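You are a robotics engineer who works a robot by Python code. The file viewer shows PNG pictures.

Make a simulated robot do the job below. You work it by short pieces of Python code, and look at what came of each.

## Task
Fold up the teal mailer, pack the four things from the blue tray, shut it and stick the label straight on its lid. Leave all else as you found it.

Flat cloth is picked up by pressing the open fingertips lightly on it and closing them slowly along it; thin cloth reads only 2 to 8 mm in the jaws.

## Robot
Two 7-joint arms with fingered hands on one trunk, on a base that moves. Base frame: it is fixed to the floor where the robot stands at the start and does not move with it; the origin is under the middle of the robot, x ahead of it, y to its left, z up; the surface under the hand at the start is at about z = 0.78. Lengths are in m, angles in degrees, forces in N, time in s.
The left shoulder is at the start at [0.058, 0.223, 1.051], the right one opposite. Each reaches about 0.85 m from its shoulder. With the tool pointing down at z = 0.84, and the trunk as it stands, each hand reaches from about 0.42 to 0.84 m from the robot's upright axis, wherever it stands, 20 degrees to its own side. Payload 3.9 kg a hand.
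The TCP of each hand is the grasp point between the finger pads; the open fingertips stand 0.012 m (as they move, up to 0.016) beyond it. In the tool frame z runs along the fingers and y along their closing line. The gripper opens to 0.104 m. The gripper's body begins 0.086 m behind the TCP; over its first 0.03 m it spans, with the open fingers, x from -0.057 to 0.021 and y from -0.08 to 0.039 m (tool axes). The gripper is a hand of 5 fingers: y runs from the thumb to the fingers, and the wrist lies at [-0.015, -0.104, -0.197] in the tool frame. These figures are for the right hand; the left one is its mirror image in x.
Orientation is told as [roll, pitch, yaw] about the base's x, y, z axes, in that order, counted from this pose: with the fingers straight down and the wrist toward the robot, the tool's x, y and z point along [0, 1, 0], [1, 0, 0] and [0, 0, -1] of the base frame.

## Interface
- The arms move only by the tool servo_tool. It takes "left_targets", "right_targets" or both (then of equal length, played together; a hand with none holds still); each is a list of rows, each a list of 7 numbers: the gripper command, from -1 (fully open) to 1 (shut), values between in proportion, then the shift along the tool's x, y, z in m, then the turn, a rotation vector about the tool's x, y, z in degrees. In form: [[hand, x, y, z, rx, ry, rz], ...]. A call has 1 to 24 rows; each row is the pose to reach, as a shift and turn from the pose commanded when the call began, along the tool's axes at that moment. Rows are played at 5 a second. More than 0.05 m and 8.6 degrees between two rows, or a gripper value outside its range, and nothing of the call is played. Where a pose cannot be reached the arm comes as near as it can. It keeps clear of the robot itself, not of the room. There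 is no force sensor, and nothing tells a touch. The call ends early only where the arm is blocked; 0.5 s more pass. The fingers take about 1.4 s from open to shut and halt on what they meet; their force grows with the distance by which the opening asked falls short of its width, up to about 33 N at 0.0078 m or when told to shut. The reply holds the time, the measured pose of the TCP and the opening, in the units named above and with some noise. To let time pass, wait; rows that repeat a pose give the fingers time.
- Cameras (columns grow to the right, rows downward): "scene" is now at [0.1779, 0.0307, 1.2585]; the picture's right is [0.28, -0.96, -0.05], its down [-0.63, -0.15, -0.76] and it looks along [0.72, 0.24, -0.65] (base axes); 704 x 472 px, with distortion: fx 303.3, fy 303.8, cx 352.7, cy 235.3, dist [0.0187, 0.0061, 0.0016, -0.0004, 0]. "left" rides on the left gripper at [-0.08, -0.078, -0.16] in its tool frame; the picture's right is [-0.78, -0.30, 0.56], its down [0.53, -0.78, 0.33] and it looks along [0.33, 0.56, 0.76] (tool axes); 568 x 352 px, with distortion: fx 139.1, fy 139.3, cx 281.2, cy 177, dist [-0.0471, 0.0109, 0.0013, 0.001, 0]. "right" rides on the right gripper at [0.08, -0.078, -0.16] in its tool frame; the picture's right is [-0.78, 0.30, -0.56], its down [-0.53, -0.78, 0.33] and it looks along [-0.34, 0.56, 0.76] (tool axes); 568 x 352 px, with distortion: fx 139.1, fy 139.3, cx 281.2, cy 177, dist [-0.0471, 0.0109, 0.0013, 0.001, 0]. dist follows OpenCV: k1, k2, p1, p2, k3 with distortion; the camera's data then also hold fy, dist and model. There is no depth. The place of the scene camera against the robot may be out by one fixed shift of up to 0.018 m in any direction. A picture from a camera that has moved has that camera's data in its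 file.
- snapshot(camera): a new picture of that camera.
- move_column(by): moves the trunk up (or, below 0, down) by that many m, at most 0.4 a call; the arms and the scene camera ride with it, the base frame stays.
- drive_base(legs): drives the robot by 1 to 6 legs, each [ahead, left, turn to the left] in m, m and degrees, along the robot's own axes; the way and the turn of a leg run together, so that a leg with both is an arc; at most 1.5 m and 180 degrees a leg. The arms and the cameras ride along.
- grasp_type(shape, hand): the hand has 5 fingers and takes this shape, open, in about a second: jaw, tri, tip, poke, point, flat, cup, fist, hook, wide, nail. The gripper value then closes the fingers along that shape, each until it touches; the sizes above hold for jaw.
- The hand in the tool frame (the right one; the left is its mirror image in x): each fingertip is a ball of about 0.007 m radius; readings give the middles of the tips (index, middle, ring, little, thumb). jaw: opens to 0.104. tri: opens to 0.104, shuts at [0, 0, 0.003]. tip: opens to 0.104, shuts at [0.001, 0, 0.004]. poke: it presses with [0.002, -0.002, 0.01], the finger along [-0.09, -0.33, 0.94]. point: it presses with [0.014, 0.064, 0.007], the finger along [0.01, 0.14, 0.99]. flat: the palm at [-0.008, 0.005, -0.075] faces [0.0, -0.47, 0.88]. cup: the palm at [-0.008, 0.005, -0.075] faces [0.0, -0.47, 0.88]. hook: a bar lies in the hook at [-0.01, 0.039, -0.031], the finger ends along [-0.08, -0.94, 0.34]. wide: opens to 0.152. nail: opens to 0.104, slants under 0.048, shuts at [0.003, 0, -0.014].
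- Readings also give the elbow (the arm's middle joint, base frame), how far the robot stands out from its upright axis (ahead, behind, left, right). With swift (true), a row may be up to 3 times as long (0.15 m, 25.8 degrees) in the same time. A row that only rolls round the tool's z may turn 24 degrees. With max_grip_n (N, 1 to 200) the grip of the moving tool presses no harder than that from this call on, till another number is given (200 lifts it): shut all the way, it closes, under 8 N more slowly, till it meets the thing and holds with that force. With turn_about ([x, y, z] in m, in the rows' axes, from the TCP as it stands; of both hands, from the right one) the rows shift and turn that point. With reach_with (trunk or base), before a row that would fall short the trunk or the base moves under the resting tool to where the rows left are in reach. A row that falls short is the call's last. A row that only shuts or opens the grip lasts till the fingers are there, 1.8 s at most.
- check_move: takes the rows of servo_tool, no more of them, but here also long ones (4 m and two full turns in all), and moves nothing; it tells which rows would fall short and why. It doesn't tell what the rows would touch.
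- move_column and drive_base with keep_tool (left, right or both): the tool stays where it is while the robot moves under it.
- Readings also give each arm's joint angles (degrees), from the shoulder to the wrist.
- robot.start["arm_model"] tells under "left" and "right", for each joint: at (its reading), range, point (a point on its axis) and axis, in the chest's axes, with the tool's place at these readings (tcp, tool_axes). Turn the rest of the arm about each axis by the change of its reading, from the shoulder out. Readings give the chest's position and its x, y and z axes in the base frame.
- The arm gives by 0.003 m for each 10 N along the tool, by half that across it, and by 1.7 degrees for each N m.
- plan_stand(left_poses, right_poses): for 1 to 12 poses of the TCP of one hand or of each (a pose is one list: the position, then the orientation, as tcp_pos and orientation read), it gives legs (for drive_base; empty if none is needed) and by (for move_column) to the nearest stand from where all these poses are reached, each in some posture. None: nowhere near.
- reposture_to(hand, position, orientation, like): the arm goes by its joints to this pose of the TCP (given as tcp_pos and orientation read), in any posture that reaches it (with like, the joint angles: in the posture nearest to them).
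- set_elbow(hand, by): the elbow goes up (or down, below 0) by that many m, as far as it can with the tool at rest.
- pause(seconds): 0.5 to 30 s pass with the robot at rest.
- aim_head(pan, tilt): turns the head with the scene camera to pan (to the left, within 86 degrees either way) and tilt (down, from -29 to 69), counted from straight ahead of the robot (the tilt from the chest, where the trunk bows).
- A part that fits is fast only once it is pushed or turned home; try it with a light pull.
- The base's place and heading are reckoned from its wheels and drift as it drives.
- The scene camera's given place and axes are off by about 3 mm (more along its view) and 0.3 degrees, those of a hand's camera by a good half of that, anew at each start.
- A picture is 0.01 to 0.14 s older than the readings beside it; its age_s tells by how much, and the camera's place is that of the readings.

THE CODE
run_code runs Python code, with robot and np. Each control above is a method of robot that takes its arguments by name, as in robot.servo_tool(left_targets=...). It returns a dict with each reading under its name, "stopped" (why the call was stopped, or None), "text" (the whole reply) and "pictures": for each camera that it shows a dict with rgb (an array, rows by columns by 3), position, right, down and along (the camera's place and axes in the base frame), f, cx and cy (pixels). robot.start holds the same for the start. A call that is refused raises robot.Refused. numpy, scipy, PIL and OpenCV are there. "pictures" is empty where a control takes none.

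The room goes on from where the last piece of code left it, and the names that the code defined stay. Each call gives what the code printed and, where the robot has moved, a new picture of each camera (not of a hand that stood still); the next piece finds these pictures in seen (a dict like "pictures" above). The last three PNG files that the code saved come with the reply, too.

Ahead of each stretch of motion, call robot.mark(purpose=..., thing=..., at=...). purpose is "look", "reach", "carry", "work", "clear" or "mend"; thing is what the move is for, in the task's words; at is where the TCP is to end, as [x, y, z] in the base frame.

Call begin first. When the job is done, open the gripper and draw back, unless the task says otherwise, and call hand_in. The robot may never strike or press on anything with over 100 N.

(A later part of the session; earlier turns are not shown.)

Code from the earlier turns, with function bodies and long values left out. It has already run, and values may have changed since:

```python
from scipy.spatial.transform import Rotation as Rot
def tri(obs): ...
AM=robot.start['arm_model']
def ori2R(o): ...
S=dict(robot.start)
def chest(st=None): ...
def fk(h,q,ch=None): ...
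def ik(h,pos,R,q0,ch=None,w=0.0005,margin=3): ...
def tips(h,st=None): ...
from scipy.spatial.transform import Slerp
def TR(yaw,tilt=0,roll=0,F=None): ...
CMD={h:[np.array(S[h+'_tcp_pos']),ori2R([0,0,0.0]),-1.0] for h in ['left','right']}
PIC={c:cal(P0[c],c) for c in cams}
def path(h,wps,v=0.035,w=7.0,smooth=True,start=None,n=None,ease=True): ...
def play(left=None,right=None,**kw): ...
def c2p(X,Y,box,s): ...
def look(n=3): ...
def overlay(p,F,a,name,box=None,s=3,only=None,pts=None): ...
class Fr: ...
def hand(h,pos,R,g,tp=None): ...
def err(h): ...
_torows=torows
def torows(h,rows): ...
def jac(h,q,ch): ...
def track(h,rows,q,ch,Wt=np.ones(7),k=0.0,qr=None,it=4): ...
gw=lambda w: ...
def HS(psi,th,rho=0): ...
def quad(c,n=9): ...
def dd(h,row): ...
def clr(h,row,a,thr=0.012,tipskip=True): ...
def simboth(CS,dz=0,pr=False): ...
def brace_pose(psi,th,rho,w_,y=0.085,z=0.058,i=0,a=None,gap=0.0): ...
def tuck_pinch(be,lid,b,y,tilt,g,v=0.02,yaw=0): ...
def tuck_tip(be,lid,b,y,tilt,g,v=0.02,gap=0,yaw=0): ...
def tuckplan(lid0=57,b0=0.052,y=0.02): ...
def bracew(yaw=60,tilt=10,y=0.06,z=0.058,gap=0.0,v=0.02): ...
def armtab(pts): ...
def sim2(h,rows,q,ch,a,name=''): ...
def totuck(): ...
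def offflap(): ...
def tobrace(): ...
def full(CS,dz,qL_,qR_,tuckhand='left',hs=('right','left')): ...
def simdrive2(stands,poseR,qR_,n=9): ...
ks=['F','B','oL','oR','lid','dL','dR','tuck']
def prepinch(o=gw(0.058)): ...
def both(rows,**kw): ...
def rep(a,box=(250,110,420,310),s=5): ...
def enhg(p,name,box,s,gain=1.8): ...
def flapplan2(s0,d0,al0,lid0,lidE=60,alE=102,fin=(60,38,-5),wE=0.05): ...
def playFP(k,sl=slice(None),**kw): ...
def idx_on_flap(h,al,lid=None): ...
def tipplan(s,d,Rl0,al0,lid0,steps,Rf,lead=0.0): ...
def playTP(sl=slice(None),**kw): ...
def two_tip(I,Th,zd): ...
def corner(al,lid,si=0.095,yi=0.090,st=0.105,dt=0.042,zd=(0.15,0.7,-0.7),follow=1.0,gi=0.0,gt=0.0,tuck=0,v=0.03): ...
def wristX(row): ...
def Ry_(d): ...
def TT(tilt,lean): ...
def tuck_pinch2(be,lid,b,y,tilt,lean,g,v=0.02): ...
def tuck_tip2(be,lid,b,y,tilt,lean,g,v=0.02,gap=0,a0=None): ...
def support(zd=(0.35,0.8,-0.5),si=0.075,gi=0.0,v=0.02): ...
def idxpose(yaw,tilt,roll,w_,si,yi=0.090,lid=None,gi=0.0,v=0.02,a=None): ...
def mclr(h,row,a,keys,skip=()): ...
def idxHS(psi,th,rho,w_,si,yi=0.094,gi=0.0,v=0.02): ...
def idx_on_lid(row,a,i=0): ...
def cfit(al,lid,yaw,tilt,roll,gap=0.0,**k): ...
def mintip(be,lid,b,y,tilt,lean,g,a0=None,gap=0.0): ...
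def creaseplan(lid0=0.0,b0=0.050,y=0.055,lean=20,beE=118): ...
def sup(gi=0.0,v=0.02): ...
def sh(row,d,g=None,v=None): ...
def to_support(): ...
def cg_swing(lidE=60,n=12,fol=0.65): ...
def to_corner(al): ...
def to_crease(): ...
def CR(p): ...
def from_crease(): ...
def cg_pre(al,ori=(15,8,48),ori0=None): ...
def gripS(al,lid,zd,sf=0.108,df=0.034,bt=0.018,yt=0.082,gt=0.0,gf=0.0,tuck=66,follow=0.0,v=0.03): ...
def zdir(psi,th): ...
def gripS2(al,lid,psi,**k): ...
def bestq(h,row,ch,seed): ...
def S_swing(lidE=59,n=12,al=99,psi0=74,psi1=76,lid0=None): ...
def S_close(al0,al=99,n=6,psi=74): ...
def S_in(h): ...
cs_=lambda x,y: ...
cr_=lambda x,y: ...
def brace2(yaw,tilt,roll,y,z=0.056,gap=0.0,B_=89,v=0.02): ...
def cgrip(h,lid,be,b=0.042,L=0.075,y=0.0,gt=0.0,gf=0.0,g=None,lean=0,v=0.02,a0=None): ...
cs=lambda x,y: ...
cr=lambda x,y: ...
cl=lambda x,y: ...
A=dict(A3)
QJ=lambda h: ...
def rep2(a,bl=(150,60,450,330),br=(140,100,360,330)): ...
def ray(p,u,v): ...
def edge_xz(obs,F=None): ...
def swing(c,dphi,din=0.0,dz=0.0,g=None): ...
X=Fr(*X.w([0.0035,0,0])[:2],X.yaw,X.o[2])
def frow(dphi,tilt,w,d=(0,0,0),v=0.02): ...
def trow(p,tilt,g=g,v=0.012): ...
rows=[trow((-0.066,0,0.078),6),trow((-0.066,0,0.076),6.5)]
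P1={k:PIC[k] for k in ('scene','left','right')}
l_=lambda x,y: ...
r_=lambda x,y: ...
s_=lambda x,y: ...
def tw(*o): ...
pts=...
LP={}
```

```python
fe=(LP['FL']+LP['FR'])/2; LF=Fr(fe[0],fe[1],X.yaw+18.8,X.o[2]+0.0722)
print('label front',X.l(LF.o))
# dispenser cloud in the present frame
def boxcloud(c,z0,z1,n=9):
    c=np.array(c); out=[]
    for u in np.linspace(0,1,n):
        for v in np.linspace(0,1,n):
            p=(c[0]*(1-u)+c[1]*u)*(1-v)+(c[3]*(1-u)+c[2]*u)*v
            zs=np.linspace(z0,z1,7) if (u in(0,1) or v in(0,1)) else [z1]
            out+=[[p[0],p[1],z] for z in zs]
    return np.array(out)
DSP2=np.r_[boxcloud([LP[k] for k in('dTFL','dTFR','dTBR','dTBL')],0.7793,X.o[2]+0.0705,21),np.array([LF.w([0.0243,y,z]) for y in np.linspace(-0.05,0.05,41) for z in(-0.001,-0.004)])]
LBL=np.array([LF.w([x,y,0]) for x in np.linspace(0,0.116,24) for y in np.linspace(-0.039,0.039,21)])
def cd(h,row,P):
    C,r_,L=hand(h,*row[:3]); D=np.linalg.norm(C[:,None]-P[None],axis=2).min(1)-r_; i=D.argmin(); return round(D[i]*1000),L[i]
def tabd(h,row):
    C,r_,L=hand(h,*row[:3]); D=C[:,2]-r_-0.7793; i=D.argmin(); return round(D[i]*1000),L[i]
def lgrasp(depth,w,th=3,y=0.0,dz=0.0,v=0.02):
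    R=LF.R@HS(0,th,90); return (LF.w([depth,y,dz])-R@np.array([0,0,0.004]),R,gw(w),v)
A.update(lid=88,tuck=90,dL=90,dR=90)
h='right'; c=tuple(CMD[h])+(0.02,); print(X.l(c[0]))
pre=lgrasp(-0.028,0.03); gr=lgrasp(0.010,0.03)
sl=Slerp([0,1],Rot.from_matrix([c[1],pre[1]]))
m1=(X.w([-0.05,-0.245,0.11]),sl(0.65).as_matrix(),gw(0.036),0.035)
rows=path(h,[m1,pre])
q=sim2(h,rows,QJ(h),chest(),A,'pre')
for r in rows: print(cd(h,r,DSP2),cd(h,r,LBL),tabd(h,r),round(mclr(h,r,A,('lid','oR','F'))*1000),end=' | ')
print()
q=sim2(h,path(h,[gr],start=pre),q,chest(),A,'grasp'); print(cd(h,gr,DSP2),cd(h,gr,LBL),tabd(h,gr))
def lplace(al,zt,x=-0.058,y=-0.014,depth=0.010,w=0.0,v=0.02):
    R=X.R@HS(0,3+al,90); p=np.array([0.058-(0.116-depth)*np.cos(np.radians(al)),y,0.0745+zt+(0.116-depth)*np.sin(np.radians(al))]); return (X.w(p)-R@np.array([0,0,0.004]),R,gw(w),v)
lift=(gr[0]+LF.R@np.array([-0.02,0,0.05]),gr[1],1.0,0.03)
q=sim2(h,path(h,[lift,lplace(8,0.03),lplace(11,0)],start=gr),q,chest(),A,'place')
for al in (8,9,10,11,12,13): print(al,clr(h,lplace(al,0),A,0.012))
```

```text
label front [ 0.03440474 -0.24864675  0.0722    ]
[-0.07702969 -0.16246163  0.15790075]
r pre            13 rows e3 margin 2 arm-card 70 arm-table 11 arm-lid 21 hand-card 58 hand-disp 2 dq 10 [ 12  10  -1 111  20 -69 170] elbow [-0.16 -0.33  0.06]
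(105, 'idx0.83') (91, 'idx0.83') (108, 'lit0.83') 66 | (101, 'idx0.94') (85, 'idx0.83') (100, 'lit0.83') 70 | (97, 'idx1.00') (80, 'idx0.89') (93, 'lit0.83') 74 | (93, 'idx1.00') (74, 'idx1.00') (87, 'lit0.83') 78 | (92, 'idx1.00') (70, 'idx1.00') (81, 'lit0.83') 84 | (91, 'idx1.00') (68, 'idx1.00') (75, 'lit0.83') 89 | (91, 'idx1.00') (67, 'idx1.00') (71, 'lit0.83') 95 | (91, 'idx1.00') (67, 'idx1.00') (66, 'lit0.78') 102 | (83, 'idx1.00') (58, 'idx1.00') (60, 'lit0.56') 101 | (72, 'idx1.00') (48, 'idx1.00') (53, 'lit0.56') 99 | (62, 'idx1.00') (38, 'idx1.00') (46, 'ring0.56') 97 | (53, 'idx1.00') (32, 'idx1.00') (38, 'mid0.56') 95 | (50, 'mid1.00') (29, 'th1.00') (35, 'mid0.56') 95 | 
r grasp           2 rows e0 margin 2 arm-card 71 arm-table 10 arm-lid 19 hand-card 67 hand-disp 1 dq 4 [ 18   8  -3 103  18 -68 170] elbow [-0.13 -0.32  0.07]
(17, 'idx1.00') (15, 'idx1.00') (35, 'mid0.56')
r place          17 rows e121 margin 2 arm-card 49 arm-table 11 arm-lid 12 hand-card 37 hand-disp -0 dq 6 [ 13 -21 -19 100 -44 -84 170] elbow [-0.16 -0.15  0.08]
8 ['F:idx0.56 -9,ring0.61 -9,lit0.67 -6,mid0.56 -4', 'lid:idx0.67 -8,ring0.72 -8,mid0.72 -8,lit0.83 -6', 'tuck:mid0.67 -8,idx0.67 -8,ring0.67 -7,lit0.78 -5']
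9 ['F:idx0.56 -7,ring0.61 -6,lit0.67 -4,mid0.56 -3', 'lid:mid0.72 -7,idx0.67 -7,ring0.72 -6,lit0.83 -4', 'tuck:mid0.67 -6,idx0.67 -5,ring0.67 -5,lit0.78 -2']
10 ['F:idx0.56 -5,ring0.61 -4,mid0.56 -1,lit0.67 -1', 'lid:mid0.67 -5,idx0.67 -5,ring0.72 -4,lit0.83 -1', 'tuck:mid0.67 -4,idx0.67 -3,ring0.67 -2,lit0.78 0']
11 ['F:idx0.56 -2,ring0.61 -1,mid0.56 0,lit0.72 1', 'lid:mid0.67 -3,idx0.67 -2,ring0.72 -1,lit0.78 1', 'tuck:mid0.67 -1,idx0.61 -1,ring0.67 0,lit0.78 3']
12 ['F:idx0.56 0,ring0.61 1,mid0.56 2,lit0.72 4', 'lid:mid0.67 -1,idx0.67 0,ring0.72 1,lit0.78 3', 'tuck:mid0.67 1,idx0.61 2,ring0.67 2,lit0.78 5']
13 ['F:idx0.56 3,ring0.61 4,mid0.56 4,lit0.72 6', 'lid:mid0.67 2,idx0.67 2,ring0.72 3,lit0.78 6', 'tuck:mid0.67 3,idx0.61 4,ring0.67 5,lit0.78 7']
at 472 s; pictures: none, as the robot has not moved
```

```python
def allpost(h,pos,R,ch=None,n=40,seed=0):
    ch=ch or chest(); rg=np.array(AM[h]['range']); rs=np.random.RandomState(seed); out=[]
    for i in range(n):
        q0=rs.uniform(rg[:,0],rg[:,1]); q0[:4]=rs.uniform([-10,-10,-100,50],[90,80,100,130]) 
        q,e,ea,pts=ik(h,pos,R,q0,ch,w=0.0001)
        if e<0.001 and ea<0.5: out.append((q,np.minimum(q-rg[:,0],rg[:,1]-q).min(),X.l(pts[3])))
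    out.sort(key=lambda o:(np.sign(o[0][5]),o[0][2])); return out
ch=chest()
for dl in (0,25,45,70,90):
    print('--- delta',dl)
    for nm,pos,R in (('grasp',LF.w([0.008,0,0]),LF.R@HS(dl,3,90)),('place',X.w([-0.048,-0.014,0.099]),X.R@Ry_(13)@HS(dl,3,90))):
        o=allpost('right',pos,R,n=30); last=None
        for q,m,el in o:
            if last is not None and np.abs(q-last).max()<18: continue
            last=q
            if m>4: print(nm,q.round().astype(int).tolist(),'m%.0f'%m,el.round(2).tolist())
```

```text
--- delta 0
grasp [99, 42, -136, 103, 8, -34, -73] m11 [-0.26, -0.49, 0.39]
grasp [73, 52, -98, 103, 21, -39, -109] m41 [-0.31, -0.52, 0.3]
grasp [42, 47, -56, 103, 26, -49, -139] m33 [-0.36, -0.51, 0.2]
grasp [29, 38, -36, 103, 26, -55, -154] m18 [-0.38, -0.47, 0.14]
grasp [20, -9, 13, 103, 11, -73, 150] m14 [-0.42, -0.24, 0.07]
grasp [39, 46, -52, 103, -154, 50, 39] m10 [-0.36, -0.5, 0.19]
grasp [20, 19, -13, 103, -158, 64, 2] m6 [-0.41, -0.39, 0.08]
place [86, 7, -104, 97, 44, -82, -77] m30 [-0.2, -0.29, 0.33]
place [56, 6, -71, 97, 16, -99, -105] m16 [-0.26, -0.29, 0.18]
place [38, -4, -51, 97, -5, -101, -127] m14 [-0.33, -0.24, 0.12]
place [75, 8, -92, 97, -145, 90, 94] m19 [-0.21, -0.3, 0.27]
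--- delta 25
grasp [98, 49, -134, 92, -18, 0, -69] m13 [-0.29, -0.52, 0.38]
grasp [98, 49, -134, 92, 9, 0, -96] m13 [-0.29, -0.52, 0.38]
grasp [25, 31, -15, 92, 58, -61, 151] m21 [-0.39, -0.45, 0.12]
grasp [24, 10, 8, 92, 43, -79, 136] m33 [-0.39, -0.34, 0.08]
grasp [29, -7, 26, 92, 27, -89, 120] m16 [-0.37, -0.25, 0.09]
grasp [72, 56, -95, 92, -100, 19, -4] m52 [-0.33, -0.54, 0.3]
grasp [53, 55, -68, 92, -105, 30, -10] m52 [-0.35, -0.54, 0.25]
grasp [41, 50, -49, 92, -109, 39, -15] m52 [-0.37, -0.52, 0.21]
grasp [30, 41, -30, 92, -115, 51, -22] m49 [-0.38, -0.49, 0.16]
grasp [23, 17, 1, 92, -132, 73, -39] m32 [-0.39, -0.38, 0.09]
grasp [28, -5, 24, 92, -151, 89, -58] m13 [-0.37, -0.26, 0.09]
place [100, 15, -122, 107, 42, -50, -82] m25 [-0.2, -0.34, 0.4]
place [65, 22, -81, 107, 33, -72, -114] m37 [-0.24, -0.38, 0.23]
place [49, 17, -62, 107, 25, -81, -130] m34 [-0.29, -0.36, 0.16]
place [32, 4, -41, 107, 11, -88, -152] m20 [-0.35, -0.29, 0.1]
place [68, 22, -85, 107, -145, 71, 68] m19 [-0.24, -0.38, 0.25]
place [49, 17, -62, 107, -155, 81, 50] m9 [-0.29, -0.36, 0.16]
--- delta 45
grasp [74, 53, -96, 76, 134, -34, 110] m30 [-0.31, -0.53, 0.3]
grasp [56, 51, -66, 76, 112, -45, 121] m51 [-0.33, -0.52, 0.25]
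grasp [45, 46, -45, 76, 97, -54, 124] m48 [-0.34, -0.51, 0.21]
grasp [36, 36, -23, 76, 82, -67, 124] m48 [-0.35, -0.47, 0.16]
grasp [33, 12, 11, 76, 53, -91, 114] m24 [-0.34, -0.35, 0.11]
grasp [40, -3, 33, 76, 29, -103, 100] m12 [-0.32, -0.27, 0.12]
grasp [90, 49, -122, 76, -16, 29, -88] m25 [-0.29, -0.52, 0.35]
grasp [78, 52, -101, 76, -40, 33, -73] m46 [-0.31, -0.53, 0.31]
grasp [64, 52, -79, 76, -59, 40, -63] m68 [-0.32, -0.53, 0.27]
grasp [52, 50, -59, 76, -73, 48, -58] m67 [-0.34, -0.52, 0.23]
grasp [36, 36, -24, 76, -97, 66, -56] m49 [-0.35, -0.47, 0.16]
grasp [33, 21, -1, 76, -117, 83, -61] m32 [-0.35, -0.4, 0.12]
grasp [36, 4, 22, 76, -138, 97, -72] m18 [-0.33, -0.31, 0.11]
place [86, 30, -106, 105, 50, -38, -123] m39 [-0.23, -0.42, 0.33]
place [55, 28, -67, 105, 47, -61, -148] m24 [-0.28, -0.42, 0.2]
place [39, 18, -45, 105, 39, -74, -164] m8 [-0.33, -0.37, 0.13]
place [94, 27, -117, 105, -132, 32, 67] m30 [-0.22, -0.41, 0.37]
place [67, 31, -82, 105, -131, 52, 41] m33 [-0.26, -0.43, 0.25]
place [50, 26, -60, 105, -135, 65, 28] m29 [-0.29, -0.4, 0.17]
--- delta 70
grasp [72, 38, -85, 44, 137, -71, 83] m27 [-0.26, -0.47, 0.28]
grasp [65, 37, -66, 44, 121, -76, 87] m39 [-0.27, -0.46, 0.25]
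grasp [56, 32, -38, 44, 98, -85, 90] m30 [-0.28, -0.44, 0.22]
grasp [52, 23, -13, 44, 75, -94, 90] m21 [-0.28, -0.4, 0.19]
grasp [54, 8, 28, 45, 32, -108, 80] m7 [-0.26, -0.33, 0.19]
grasp [58, 2, 45, 45, 12, -111, 72] m4 [-0.25, -0.3, 0.2]
grasp [76, -4, 95, 45, -43, -105, 52] m10 [-0.21, -0.27, 0.28]
grasp [90, 32, -139, 45, 6, 65, -115] m8 [-0.23, -0.44, 0.35]
grasp [84, 37, -118, 45, -14, 66, -107] m29 [-0.25, -0.46, 0.32]
grasp [74, 39, -91, 45, -38, 70, -99] m43 [-0.26, -0.47, 0.29]
grasp [63, 36, -61, 45, -63, 77, -92] m38 [-0.27, -0.46, 0.25]
grasp [55, 31, -35, 45, -85, 86, -89] m29 [-0.28, -0.43, 0.21]
grasp [52, 24, -15, 45, -103, 94, -90] m21 [-0.28, -0.41, 0.19]
grasp [52, 15, 8, 45, -126, 102, -94] m13 [-0.27, -0.37, 0.18]
place [91, 32, -114, 93, 116, -23, 158] m14 [-0.23, -0.43, 0.35]
place [42, 21, -41, 93, 69, -71, 161] m11 [-0.31, -0.39, 0.14]
place [32, 3, -17, 93, 51, -90, 149] m23 [-0.35, -0.29, 0.1]
place [29, -16, 3, 93, 30, -104, 133] m7 [-0.37, -0.19, 0.1]
place [78, 34, -95, 93, -81, 34, -14] m51 [-0.25, -0.44, 0.3]
place [64, 33, -75, 93, -93, 47, -13] m51 [-0.27, -0.44, 0.24]
place [46, 25, -48, 93, -107, 65, -17] m48 [-0.3, -0.4, 0.16]
place [29, -17, 3, 93, -151, 104, -47] m6 [-0.38, -0.19, 0.1]
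--- delta 90
place [74, 30, -88, 76, 125, -52, 124] m39 [-0.24, -0.42, 0.28]
place [50, 20, -44, 76, 89, -77, 133] m38 [-0.28, -0.38, 0.17]
place [38, -10, 3, 76, 44, -109, 119] m6 [-0.33, -0.22, 0.12]
place [78, 30, -95, 76, -48, 49, -59] m52 [-0.23, -0.42, 0.3]
place [65, 29, -73, 76, -68, 60, -51] m52 [-0.25, -0.42, 0.24]
place [52, 22, -49, 76, -88, 74, -47] m41 [-0.28, -0.39, 0.18]
place [43, 12, -29, 76, -104, 88, -49] m27 [-0.3, -0.34, 0.14]
place [38, -10, 2, 76, -135, 109, -61] m6 [-0.33, -0.23, 0.12]
at 472 s; pictures: none, as the robot has not moved
```

```python
h='right'; ch=chest(); q0=QJ(h); print(q0)
p,R,pts,J=jac(h,q0,ch); print('j7 axis in tool',(R.T@J[3:,6]).round(2),'fk err',((p-CMD[h][0])*1000).round(1))
pre=lgrasp(-0.03,0.03,dz=0.0)
hov=(pre[0]+LF.R@np.array([-0.015,0,0.03]),)+pre[1:]
for seed in ([42,47,-56,103,26,-49,-139],[60,52,-80,103,24,-43,-120]):
    q1,e,ea,_=ik(h,hov[0],hov[1],seed,ch); print('target',q1.round(),e)
    N=20; rows=[]
    for s in np.linspace(0,1,N+1)[1:]:
        p,R,_=fk(h,q0+(q1-q0)*s,ch); rows.append((p,R,gw(0.049)+(gw(0.03)-gw(0.049))*s))
    for r in rows[1::2]: print(X.l(r[0]).round(3),cd(h,r,DSP2),cd(h,r,LBL),tabd(h,r),round(mclr(h,r,A,('lid','oR','F'))*1000))
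    q=sim2(h,rows,q0,ch,A,'twist')
    gr=lgrasp(0.010,0.03)
    q=sim2(h,path(h,[pre,gr],start=hov),q,ch,A,'grasp')
    lift=(gr[0]+LF.R@np.array([-0.02,0,0.05]),gr[1],1.0,0.03)
    q=sim2(h,path(h,[lift,lplace(10,0.03),lplace(14,0)],start=gr),q,ch,A,'place')
```

```text
[ 51.4  56.8 -54.6 120.1  60.2 -57.8 134.3]
j7 axis in tool [-0.   0.6  0.8] fk err [-2.3 -2.4  1.1]
target [  38.   56.  -53.  117.   26.  -52. -133.] 5.412678320753805e-07
[-0.088 -0.17   0.141] (107, 'idx0.83') (92, 'mid0.83') (103, 'lit1.00') 67
[-0.093 -0.183  0.12 ] (102, 'mid0.83') (83, 'ring0.83') (96, 'ring1.00') 64
[-0.093 -0.201  0.101] (96, 'ring0.83') (74, 'ring0.83') (89, 'ring1.00') 65
[-0.086 -0.224  0.085] (90, 'ring0.89') (66, 'ring0.94') (74, 'th1.00') 74
[-0.073 -0.246  0.077] (83, 'ring1.00') (59, 'ring1.00') (68, 'th1.00') 83
[-0.056 -0.265  0.076] (77, 'ring1.00') (53, 'ring1.00') (62, 'idx1.00') 91
[-0.039 -0.277  0.081] (71, 'ring1.00') (48, 'ring1.00') (61, 'idx1.00') 100
[-0.025 -0.28   0.09 ] (68, 'ring1.00') (45, 'ring1.00') (62, 'idx0.83') 95
[-0.015 -0.275  0.098] (67, 'mid1.00') (42, 'mid1.00') (63, 'idx0.56') 96
[-0.012 -0.264  0.102] (64, 'mid1.00') (40, 'mid1.00') (65, 'mid0.56') 101
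r twist          20 rows e0 margin 24 arm-card 70 arm-table 18 arm-lid 23 hand-card 58 hand-disp 4 dq 13 [  89   58 -117  117   16  -42  -95] elbow [-0.05 -0.55  0.35]
r grasp           5 rows e0 margin 29 arm-card 71 arm-table 15 arm-lid 19 hand-card 66 hand-disp 1 dq 4 [  86   49 -116  103   16  -36  -94] elbow [-0.01 -0.52  0.34]
r place          17 rows e0 margin 29 arm-card 42 arm-table 17 arm-lid 17 hand-card 37 hand-disp -0 dq 5 [  87    7 -104   97   46  -82  -78] elbow [ 0.09 -0.3   0.34]
target [  59.   61.  -80.  117.   23.  -47. -118.] 4.7195915851101954e-07
[-0.087 -0.17   0.14 ] (106, 'idx0.83') (91, 'mid0.83') (103, 'lit1.00') 67
[-0.092 -0.183  0.119] (101, 'mid0.83') (82, 'ring0.83') (94, 'ring1.00') 63
[-0.092 -0.202  0.099] (95, 'ring0.83') (73, 'ring0.83') (88, 'ring1.00') 65
[-0.085 -0.225  0.084] (89, 'ring0.83') (65, 'ring0.94') (73, 'th1.00') 75
[-0.072 -0.247  0.076] (83, 'ring1.00') (59, 'ring1.00') (67, 'th1.00') 83
[-0.056 -0.266  0.075] (76, 'ring1.00') (52, 'ring1.00') (61, 'idx1.00') 91
[-0.039 -0.278  0.081] (71, 'ring1.00') (47, 'ring1.00') (60, 'idx1.00') 100
[-0.024 -0.281  0.09 ] (67, 'ring1.00') (44, 'ring1.00') (61, 'idx0.83') 95
[-0.015 -0.276  0.098] (66, 'ring1.00') (42, 'mid1.00') (63, 'idx0.56') 96
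[-0.012 -0.264  0.102] (64, 'mid1.00') (40, 'mid1.00') (65, 'mid0.56') 101
r twist          20 rows e0 margin 24 arm-card 70 arm-table 18 arm-lid 23 hand-card 58 hand-disp 4 dq 12 [  90   58 -118  117   15  -41  -95] elbow [-0.05 -0.55  0.36]
r grasp           5 rows e0 margin 29 arm-card 71 arm-table 15 arm-lid 19 hand-card 66 hand-disp 1 dq 4 [  87   49 -117  103   16  -36  -93] elbow [-0.01 -0.52  0.34]
r place          17 rows e0 margin 28 arm-card 42 arm-table 17 arm-lid 17 hand-card 37 hand-disp -0 dq 5 [  88    7 -105   97   46  -81  -77] elbow [ 0.09 -0.3   0.34]
at 472 s; pictures: none, as the robot has not moved
```

```python
h='right'; q0=QJ(h); ch=chest()
pre=lgrasp(-0.022,0.03,dz=0.002)
q1,e,ea,_=ik(h,pre[0],pre[1],[70,56,-95,112,20,-42,-108],ch)
off=CMD[h][0]-fk(h,q0,ch)[0]; offR=Rot.from_matrix(CMD[h][1]@fk(h,q0,ch)[1].T).as_rotvec()
N=22; sp=np.ones(N); sp[[0,-1]]=0.45; sp[[1,-2]]=0.8; ss=np.cumsum(sp)/sp.sum(); rr=[]
for s in ss:
    p,R,_=fk(h,q0+(q1-q0)*s,ch); bump=np.sin(np.pi*s)*np.array([-0.012,0,0.028])
    rr.append((p+off*(1-s)+X.R@bump,Rot.from_rotvec(offR*(1-s)).as_matrix()@R,gw(0.049) if s<0.6 else gw(0.03)))
print('min clear',min(cd(h,r,DSP2) for r in rr),min(cd(h,r,LBL) for r in rr),min(tabd(h,r) for r in rr),min(mclr(h,r,A,('lid','oR','F')) for r in rr))
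sim2(h,rr,q0,ch,A,'twist')
cL=tuple(CMD['left'])+(0.02,)
SB=(X.w([0.045,0.08,0.13]),X.R@TR(-45,0,0),gw(0.004),0.03)
lr=path('left',[sh(cL,[0,0,0.012],v=0.008),sh(cL,[0.005,0.008,0.035],v=0.02),SB])
sim2('left',lr,QJ('left'),ch,A,'standby')
def hh(rl,rr_):
    C1,r1,L1=hand('left',*rl[:3]); C2,r2,L2=hand('right',*rr_[:3]); D=np.linalg.norm(C1[:,None]-C2[None],axis=2)-r1[:,None]-r2[None]; i,j=np.unravel_index(D.argmin(),D.shape); return round(D[i,j]*1000),L1[i],L2[j]
print(min(hh(lr[min(i,len(lr)-1)],r) for i,r in enumerate(rr)))
print(robot.check_move(right_targets=torows('right',rr))['text'][:400])
print('max step',max(np.degrees(Rot.from_matrix(a[1]@b[1].T).magnitude()) for a,b in zip(rr,rr[1:])))
```

```text
min clear (43, 'mid1.00') (22, 'ring1.00') (37, 'mid0.56') 0.0633808086728604
r twist          22 rows e0 margin 24 arm-card 70 arm-table 16 arm-lid 21 hand-card 57 hand-disp 2 dq 12 [  89   53 -121  110   11  -38  -89] elbow [-0.02 -0.53  0.35]
l standby        11 rows e0 margin 36 arm-card 15 arm-table 24 arm-lid 16 hand-card 25 hand-disp 17 dq 14 [ 79  31 -74  71  83 -58 -12] elbow [0.06 0.32 0.31]
(63, 'cam', 'th1.00')
right hand would fall short: row 15, 16, 17, 18, 19, 20 (row 15: the arm would meet the robot's body; short by 0.002 m and 60.0 degrees; another posture of the arm reaches the last pose; with reach_with the robot looks for a place from which the rows are in reach)
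right fingertips at the last pose, as now bent (base frame): [[0.744, -0.206, 0.826], [0.741, -0.189, 0.825], [0.734, -0.175, 0.825], [
max step 14.095787982802912
at 472 s; pictures: scene
```

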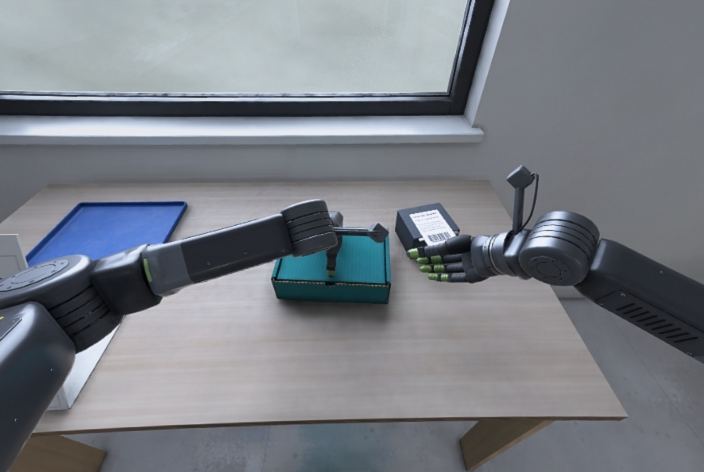

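```python
o=track('right',rr,q0,ch)
for i,r in enumerate(rr):
    if i>=9: print(i+1,hh(cL,r),o[i][0].round().astype(int).tolist(),'cam',X.l(r[0]+r[1]@[0.08,-0.078,-0.16]).round(2),np.round(torows('right',[r])[0][4:]))
print(robot.check_move(right_targets=torows('right',rr),left_targets=torows('left',lr+[lr[-1]]*(22-len(lr))))['text'][:600])
```

```text
10 (98, 'cam', 'idx0.00') [68, 59, -79, 120, 43, -52, 29] cam [-0.22 -0.21  0.22] [-11. -80. -95.]
11 (103, 'cam', 'palm') [70, 59, -82, 119, 41, -51, 18] cam [-0.23 -0.22  0.2 ] [ -12.  -90. -104.]
12 (109, 'cam', 'palm') [71, 59, -86, 119, 39, -50, 6] cam [-0.23 -0.24  0.18] [ -13. -100. -113.]
13 (118, 'cam', 'mid0.00') [73, 59, -89, 118, 37, -49, -5] cam [-0.23 -0.26  0.17] [ -13. -111. -122.]
14 (119, 'cam', 'palm') [75, 59, -92, 117, 34, -48, -16] cam [-0.22 -0.28  0.15] [ -13. -122. -131.]
15 (121, 'cam', 'palm') [77, 58, -96, 117, 32, -46, -27] cam [-0.21 -0.31  0.14] [ 11. 115. 120.]
16 (126, 'cam', 'palm') [79, 58, -100, 116, 29, -45, -38] cam [-0.2  -0.33  0.14] [  9. 108. 109.]
17 (134, 'cam', 'palm') [81, 57, -103, 115, 26, -44, -48] cam [-0.19 -0.35  0.14] [  6. 100.  97.]
18 (144, 'cam', 'palm') [83, 56, -107, 114, 23, -42, -58] cam [-0.17 -0.36  0.14] [ 4. 91. 86.]
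19 (153, 'cam', 'palm') [84, 55, -111, 113, 20, -41, -68] cam [-0.15 -0.37  0.14] [ 2. 83. 75.]
20 (157, 'cam', 'wrist') [86, 54, -116, 111, 16, -40, -78] cam [-0.13 -0.38  0.15] [-1. 75. 64.]
21 (160, 'cam', 'wrist') [88, 53, -119, 110, 13, -39, -85] cam [-0.12 -0.38  0.16] [-3. 68. 55.]
22 (161, 'cam', 'wrist') [89, 53, -121, 110, 11, -38, -89] cam [-0.11 -0.38  0.16] [-4. 64. 50.]
right hand would fall short: row 15, 16, 17, 18, 19, 20 (row 15: the arm would meet the robot's body; short by 0.002 m and 60.0 degrees; another posture of the arm reaches the last pose; with reach_with the robot looks for a place from which the rows are in reach)
left fingertips at the last pose, as now bent (base frame): [[0.846, 0.085, 0.909], [0.859, 0.096, 0.909], [0.872, 0.105, 0.913], [0.885, 0.114, 0.929], [0.788, 0.17, 0.91]]
right fingertips at the last pose, as now bent (base frame): [[0.744, -0.206, 0.826], [0.741, -0.189, 0.825], [0.734, -0.175, 0.825], [0.719, -0.162, 0.824], [0.
at 472 s; pictures: scene
```

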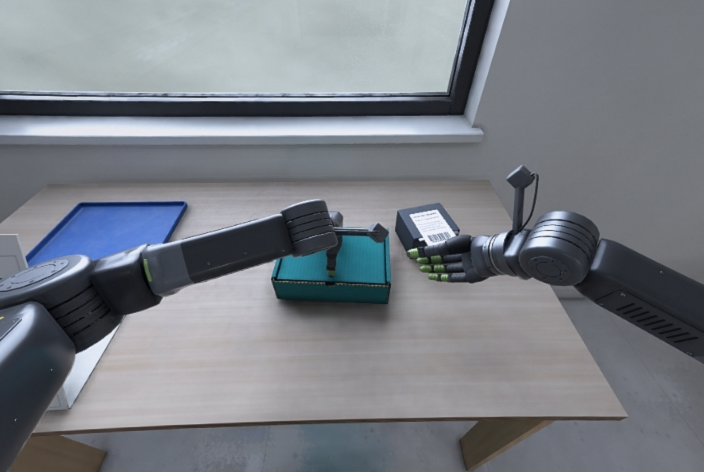

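```python
_torows_old=_torows
def _torows(h,rows):
    out=[list(r) for r in _torows_old(h,rows)]; prev=np.zeros(3)
    for r in out:
        v=np.array(r[4:]); n=np.linalg.norm(v)
        if n>1e-6:
            alt=v-360*v/n
            if np.linalg.norm(alt-prev)<np.linalg.norm(v-prev): v=alt
        r[4:]=[float(x) for x in v]; prev=v
    return out
rw=torows('right',rr); print(np.round(np.array(rw)[:,4:]).tolist())
print(robot.check_move(right_targets=rw,left_targets=torows('left',lr+[lr[-1]]*(22-len(lr))))['text'][:300])
```

```text
[[-1.0, -3.0, -5.0], [-2.0, -10.0, -13.0], [-3.0, -17.0, -24.0], [-4.0, -26.0, -35.0], [-6.0, -34.0, -45.0], [-7.0, -43.0, -55.0], [-8.0, -52.0, -65.0], [-9.0, -61.0, -75.0], [-10.0, -70.0, -85.0], [-11.0, -80.0, -95.0], [-12.0, -90.0, -104.0], [-13.0, -100.0, -113.0], [-13.0, -111.0, -122.0], [-13.0, -122.0, -131.0], [-13.0, -133.0, -139.0], [-12.0, -145.0, -147.0], [-10.0, -158.0, -154.0], [-7.0, -171.0, -161.0], [-4.0, -185.0, -166.0], [2.0, -199.0, -170.0], [8.0, -212.0, -172.0], [12.0, -220.0, -172.0]]
every row is in reach
left fingertips at the last pose, as now bent (base frame): [[0.846, 0.085, 0.909], [0.859, 0.096, 0.909], [0.872, 0.105, 0.913], [0.885, 0.114, 0.929], [0.788, 0.17, 0.91]]
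right fingertips at the last pose, as now bent (base frame): [[0.744, -0.206, 0.826], [0.741, -0.189, 0.
at 472 s; pictures: scene
```

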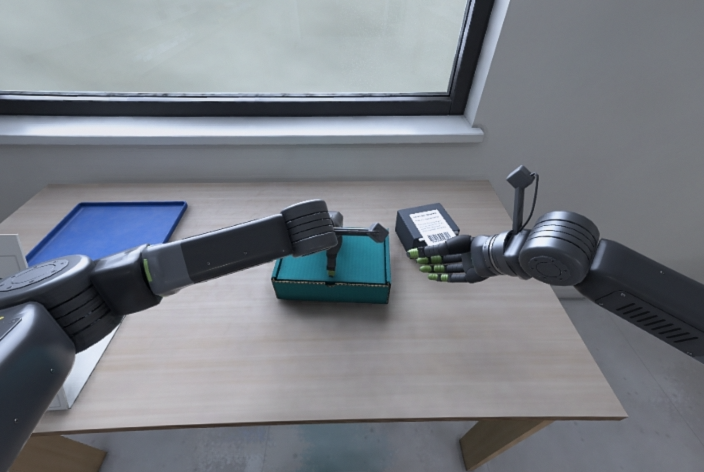

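```python
robot.mark(purpose='reach',thing='label',at=lgrasp(0.010,0.03)[0].tolist())
play(left=lr,right=rr,swift=True)
look(4)
for h in ('left','right'): print(h,QJ(h).round(),S[h+'_width'],(X.R.T@err(h)*1000).round(1),np.degrees(Rot.from_matrix(ori2R(S[h+'_orientation'])@CMD[h][1].T).magnitude()).round(1))
print(LF.l(tips('right')).round(4).tolist())
LC=np.array([LF.w(p) for p in ([0,0.039,0],[0,-0.039,0],[0.116,0.039,0],[0.116,-0.039,0],[0.0243,0.05,0],[0.0243,-0.05,0])])
overlay(PIC['right'],X,A,'a.png',(200,100,400,300),5,only=[],pts=np.r_[LC,tips('right')]); overlay(PIC['left'],X,A,'b.png',(220,100,480,330),4,only=ks,pts=np.r_[LC,tips('right')]); overlay(PIC['scene'],X,A,'s.png',(260,180,500,330),5,only=ks,pts=np.r_[LC,tips('right')])
```

```text
left [ 78.  32. -73.  73.  82. -58. -10.] 0.0037 [-1.5 -1.3  0.9] 0.4
right [  90.   54. -121.  110.   12.  -38.  -90.] 0.0302 [ 2.3 -0.9 -0.2] 0.7
[[-0.0211, -0.0081, -0.0205], [-0.0218, 0.0088, -0.0204], [-0.0261, 0.0254, -0.0208], [-0.0373, 0.04, -0.022], [-0.0198, -0.0019, 0.024]]
at 476 s; pictures: scene, right, left, a.png, b.png, s.png
```

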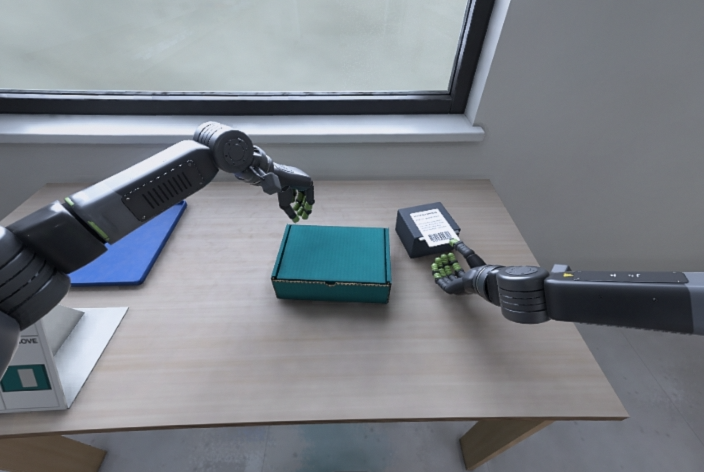

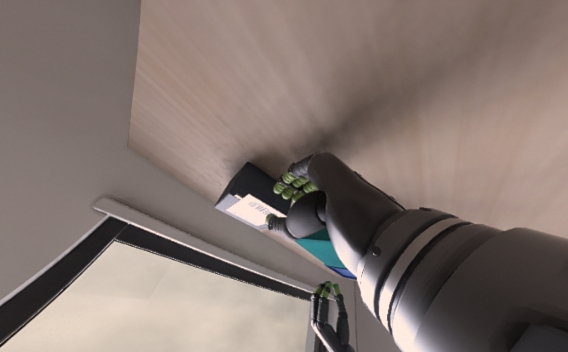

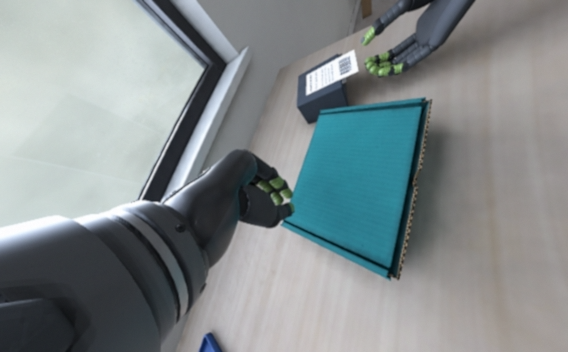

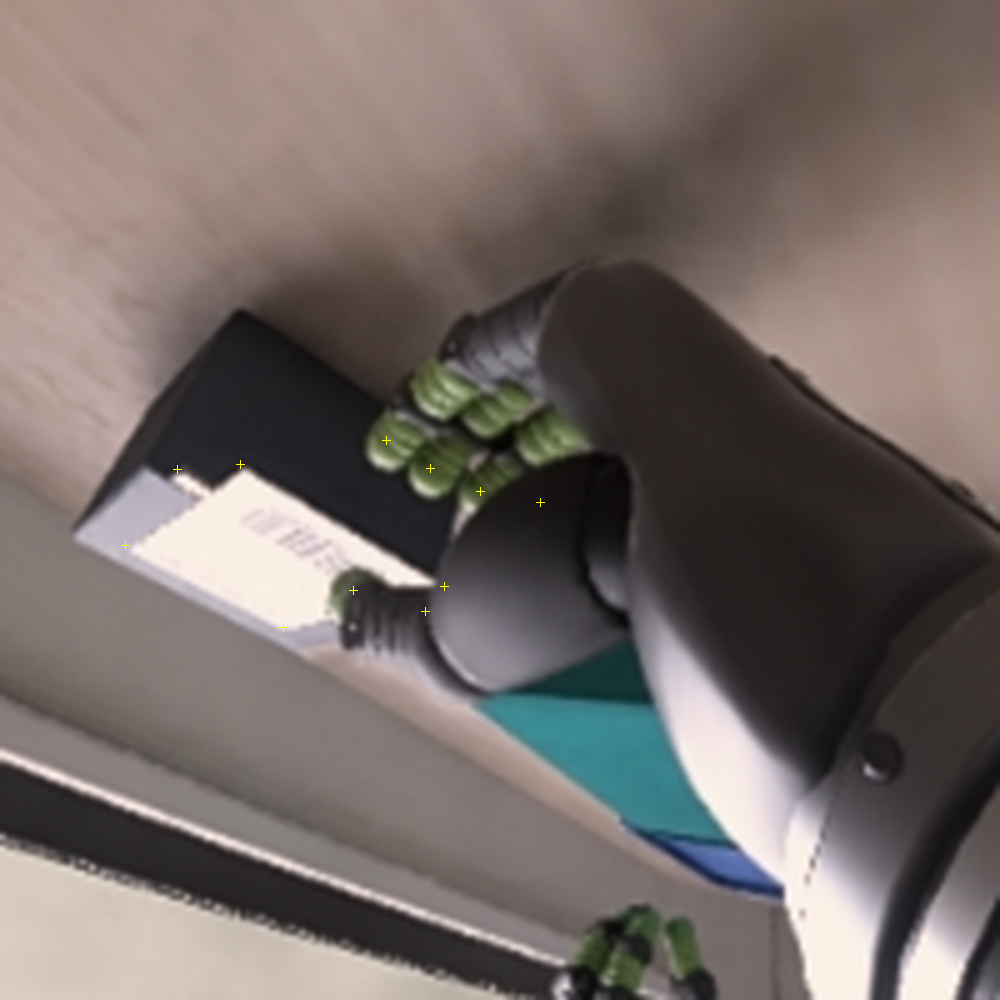

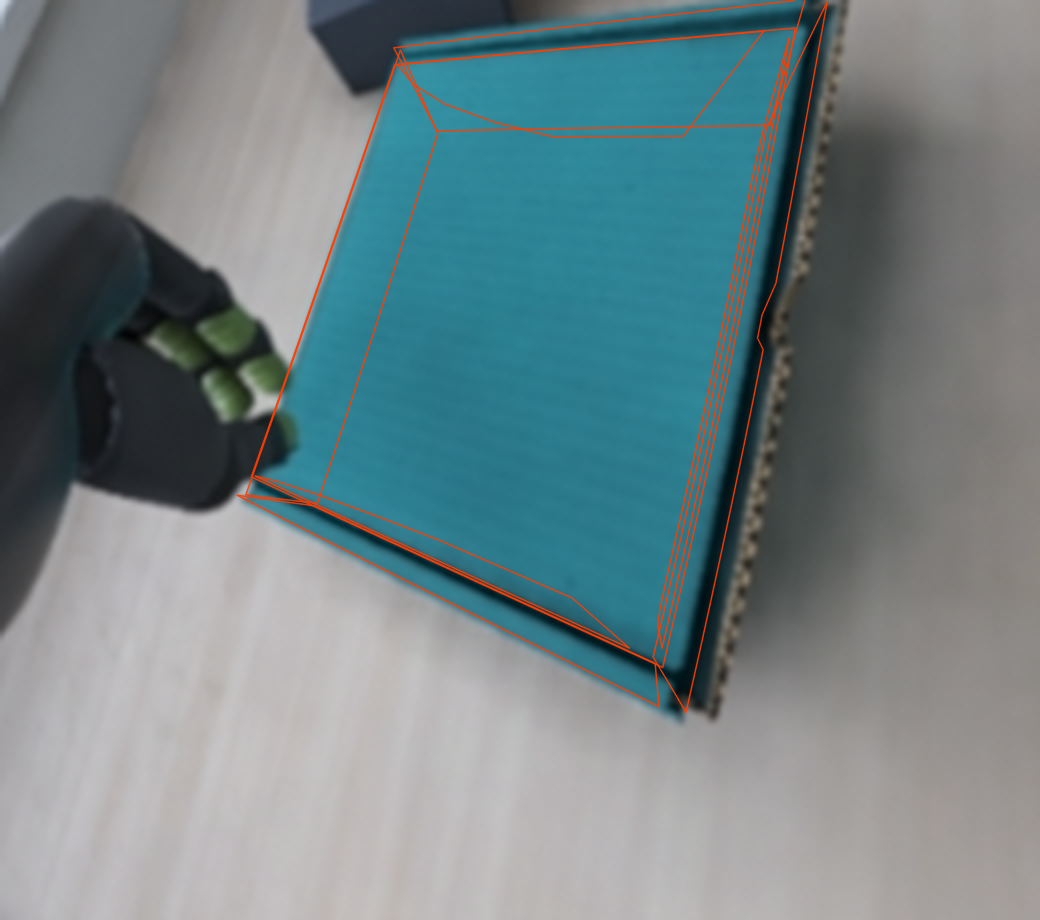

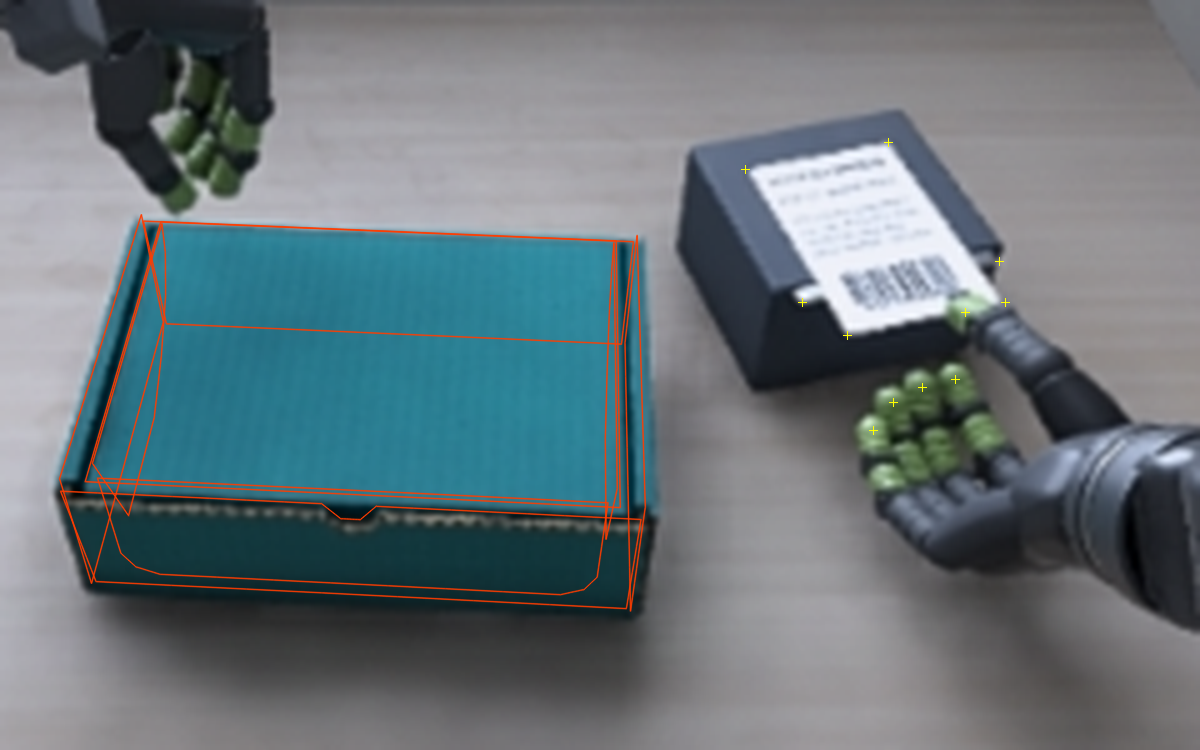

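```python
P2={k:PIC[k] for k in ('scene','left','right')}
h='right'
g1=lgrasp(0.0095,0.016,dz=0.0008,y=0.0015,v=0.012)
rows=path(h,[g1],n=4)
rows=[(p,R,g) for (p,R,_),g in zip(rows,(gw(0.03),gw(0.026),gw(0.021),gw(0.016)))]
rows+=[(g1[0],g1[1],1.0)]
robot.mark(purpose='reach',thing='label',at=g1[0].tolist())
play(right=rows,max_grip_n=10)
look(4)
print(S['right_width'],(LF.R.T@err(h)*1000).round(1),LF.l(tips('right')).round(4).tolist())
overlay(PIC['right'],X,A,'a.png',(200,130,340,260),7,only=[],pts=np.r_[LC,tips('right')]); overlay(PIC['left'],X,A,'b.png',(290,20,410,120),8,only=[],pts=np.r_[LC,tips('right')]); overlay(PIC['scene'],X,A,'s.png',(385,190,495,300),9,only=[],pts=np.r_[LC,tips('right')])
```

```text
0.0 [ 1.3 -1.3  1.4] [[0.0106, -0.0055, -0.0015], [0.0112, 0.011, -0.0022], [0.0067, 0.0277, 0.0025], [-0.0059, 0.0438, 0.0007], [0.0097, -0.0006, 0.0105]]
at 479 s; pictures: scene, right, a.png, b.png, s.png
```

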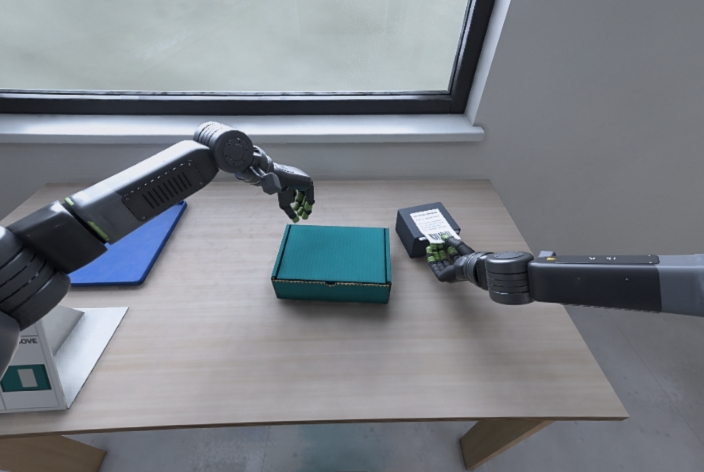

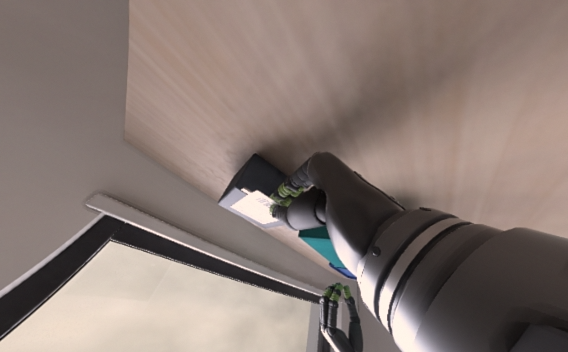

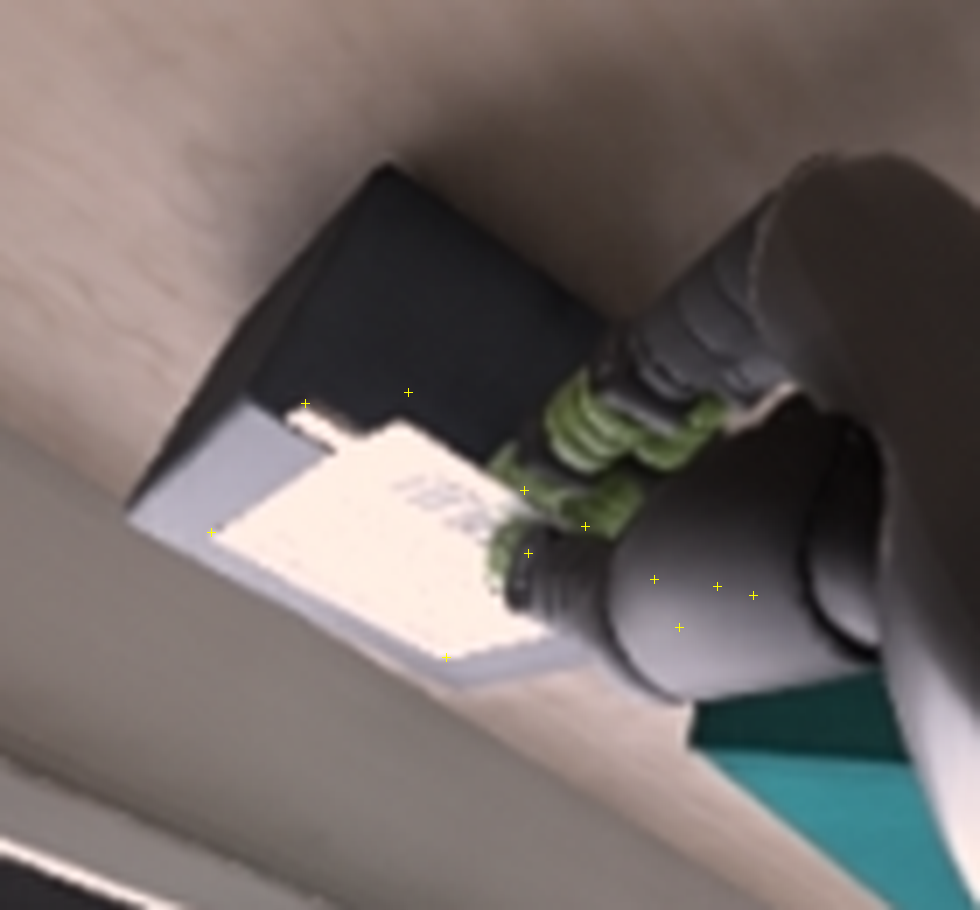

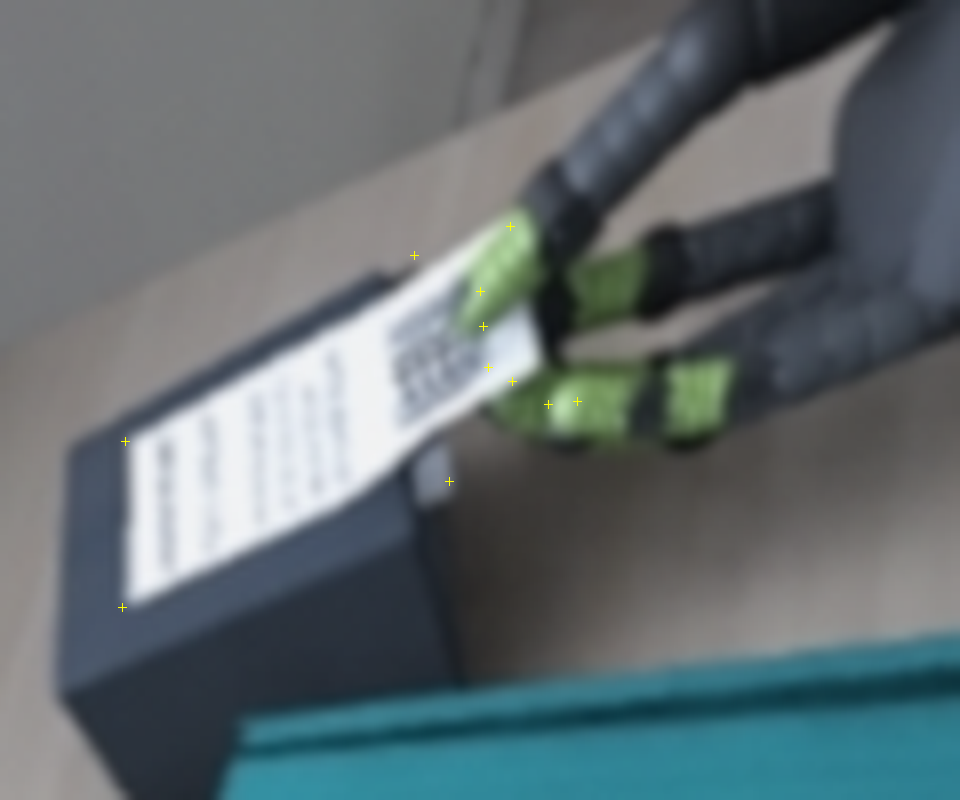

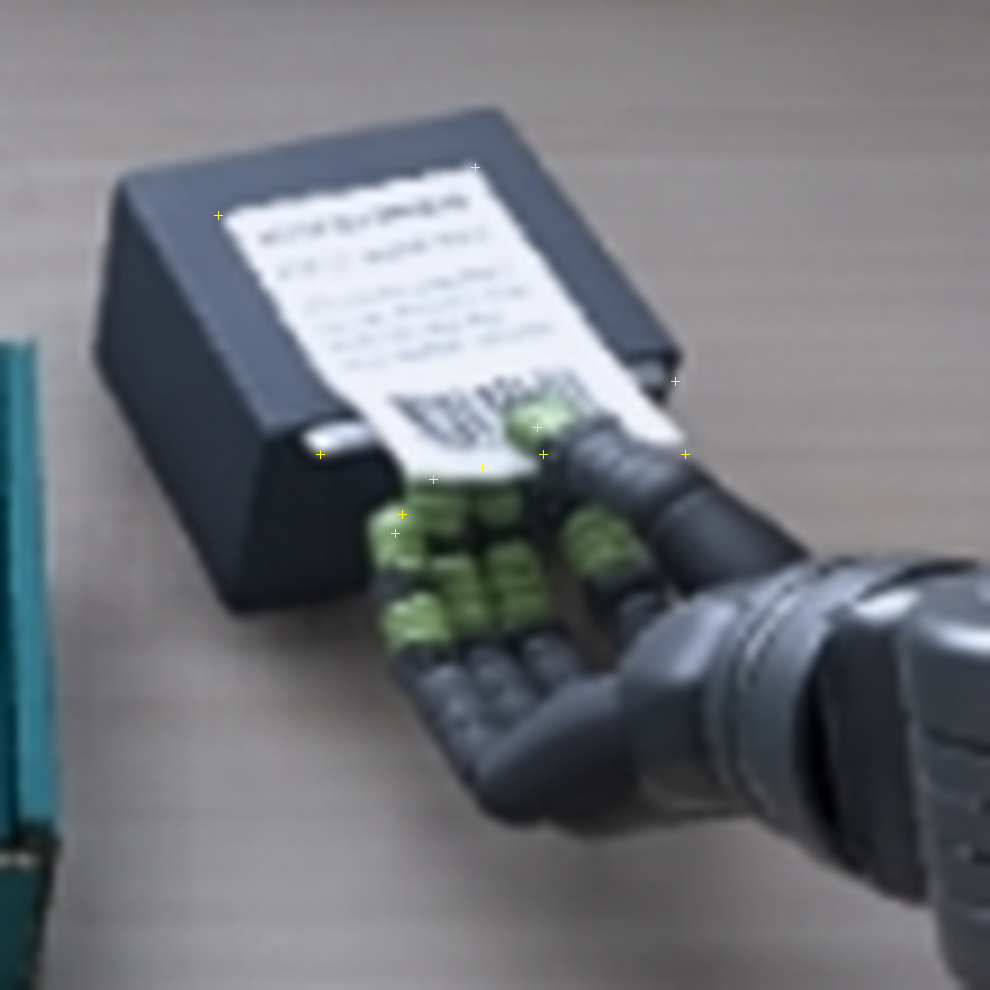

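```python
h='right'
def lg(x,z,th,v=0.008,y=0.0015): return lgrasp(x,0.0,th=th,dz=z,y=y,v=v)
rows=path(h,[lg(0.0125,0.016,11),lg(0.018,0.038,18)],n=6)
print([cd(h,r,DSP2) for r in rows])
robot.mark(purpose='work',thing='label',at=rows[-1][0].tolist())
play(right=rows)
def repL(bl=(280,5,420,120),bs=(380,170,500,295)):
    look(4)
    print(S['right_width'],(LF.R.T@err('right')*1000).round(1),LF.l(tips('right')).round(4).tolist())
    D_=np.array([LP[k] for k in('dTFL','dTFR','dTBR','dTBL','dBFL')])
    overlay(PIC['right'],X,A,'a.png',(180,100,340,280),6,only=[],pts=np.r_[D_,LC[2:4]]); overlay(PIC['left'],X,A,'b.png',bl,8,only=[],pts=np.r_[D_,LC[2:4]]); overlay(PIC['scene'],X,A,'s.png',bs,8,only=[],pts=np.r_[D_,LC[2:4]])
repL()
```

```text
[(8, 'idx1.00'), (8, 'mid1.00'), (11, 'mid1.00'), (16, 'mid1.00'), (23, 'mid1.00'), (26, 'mid0.94')]
0.0 [ 0.6 -0.   0.7] [[0.0178, -0.0049, 0.036], [0.0178, 0.0123, 0.0343], [0.0143, 0.0296, 0.0398], [0.0019, 0.045, 0.0413], [0.0189, 0.0014, 0.0456]]
at 481 s; pictures: scene, right, a.png, b.png, s.png
```

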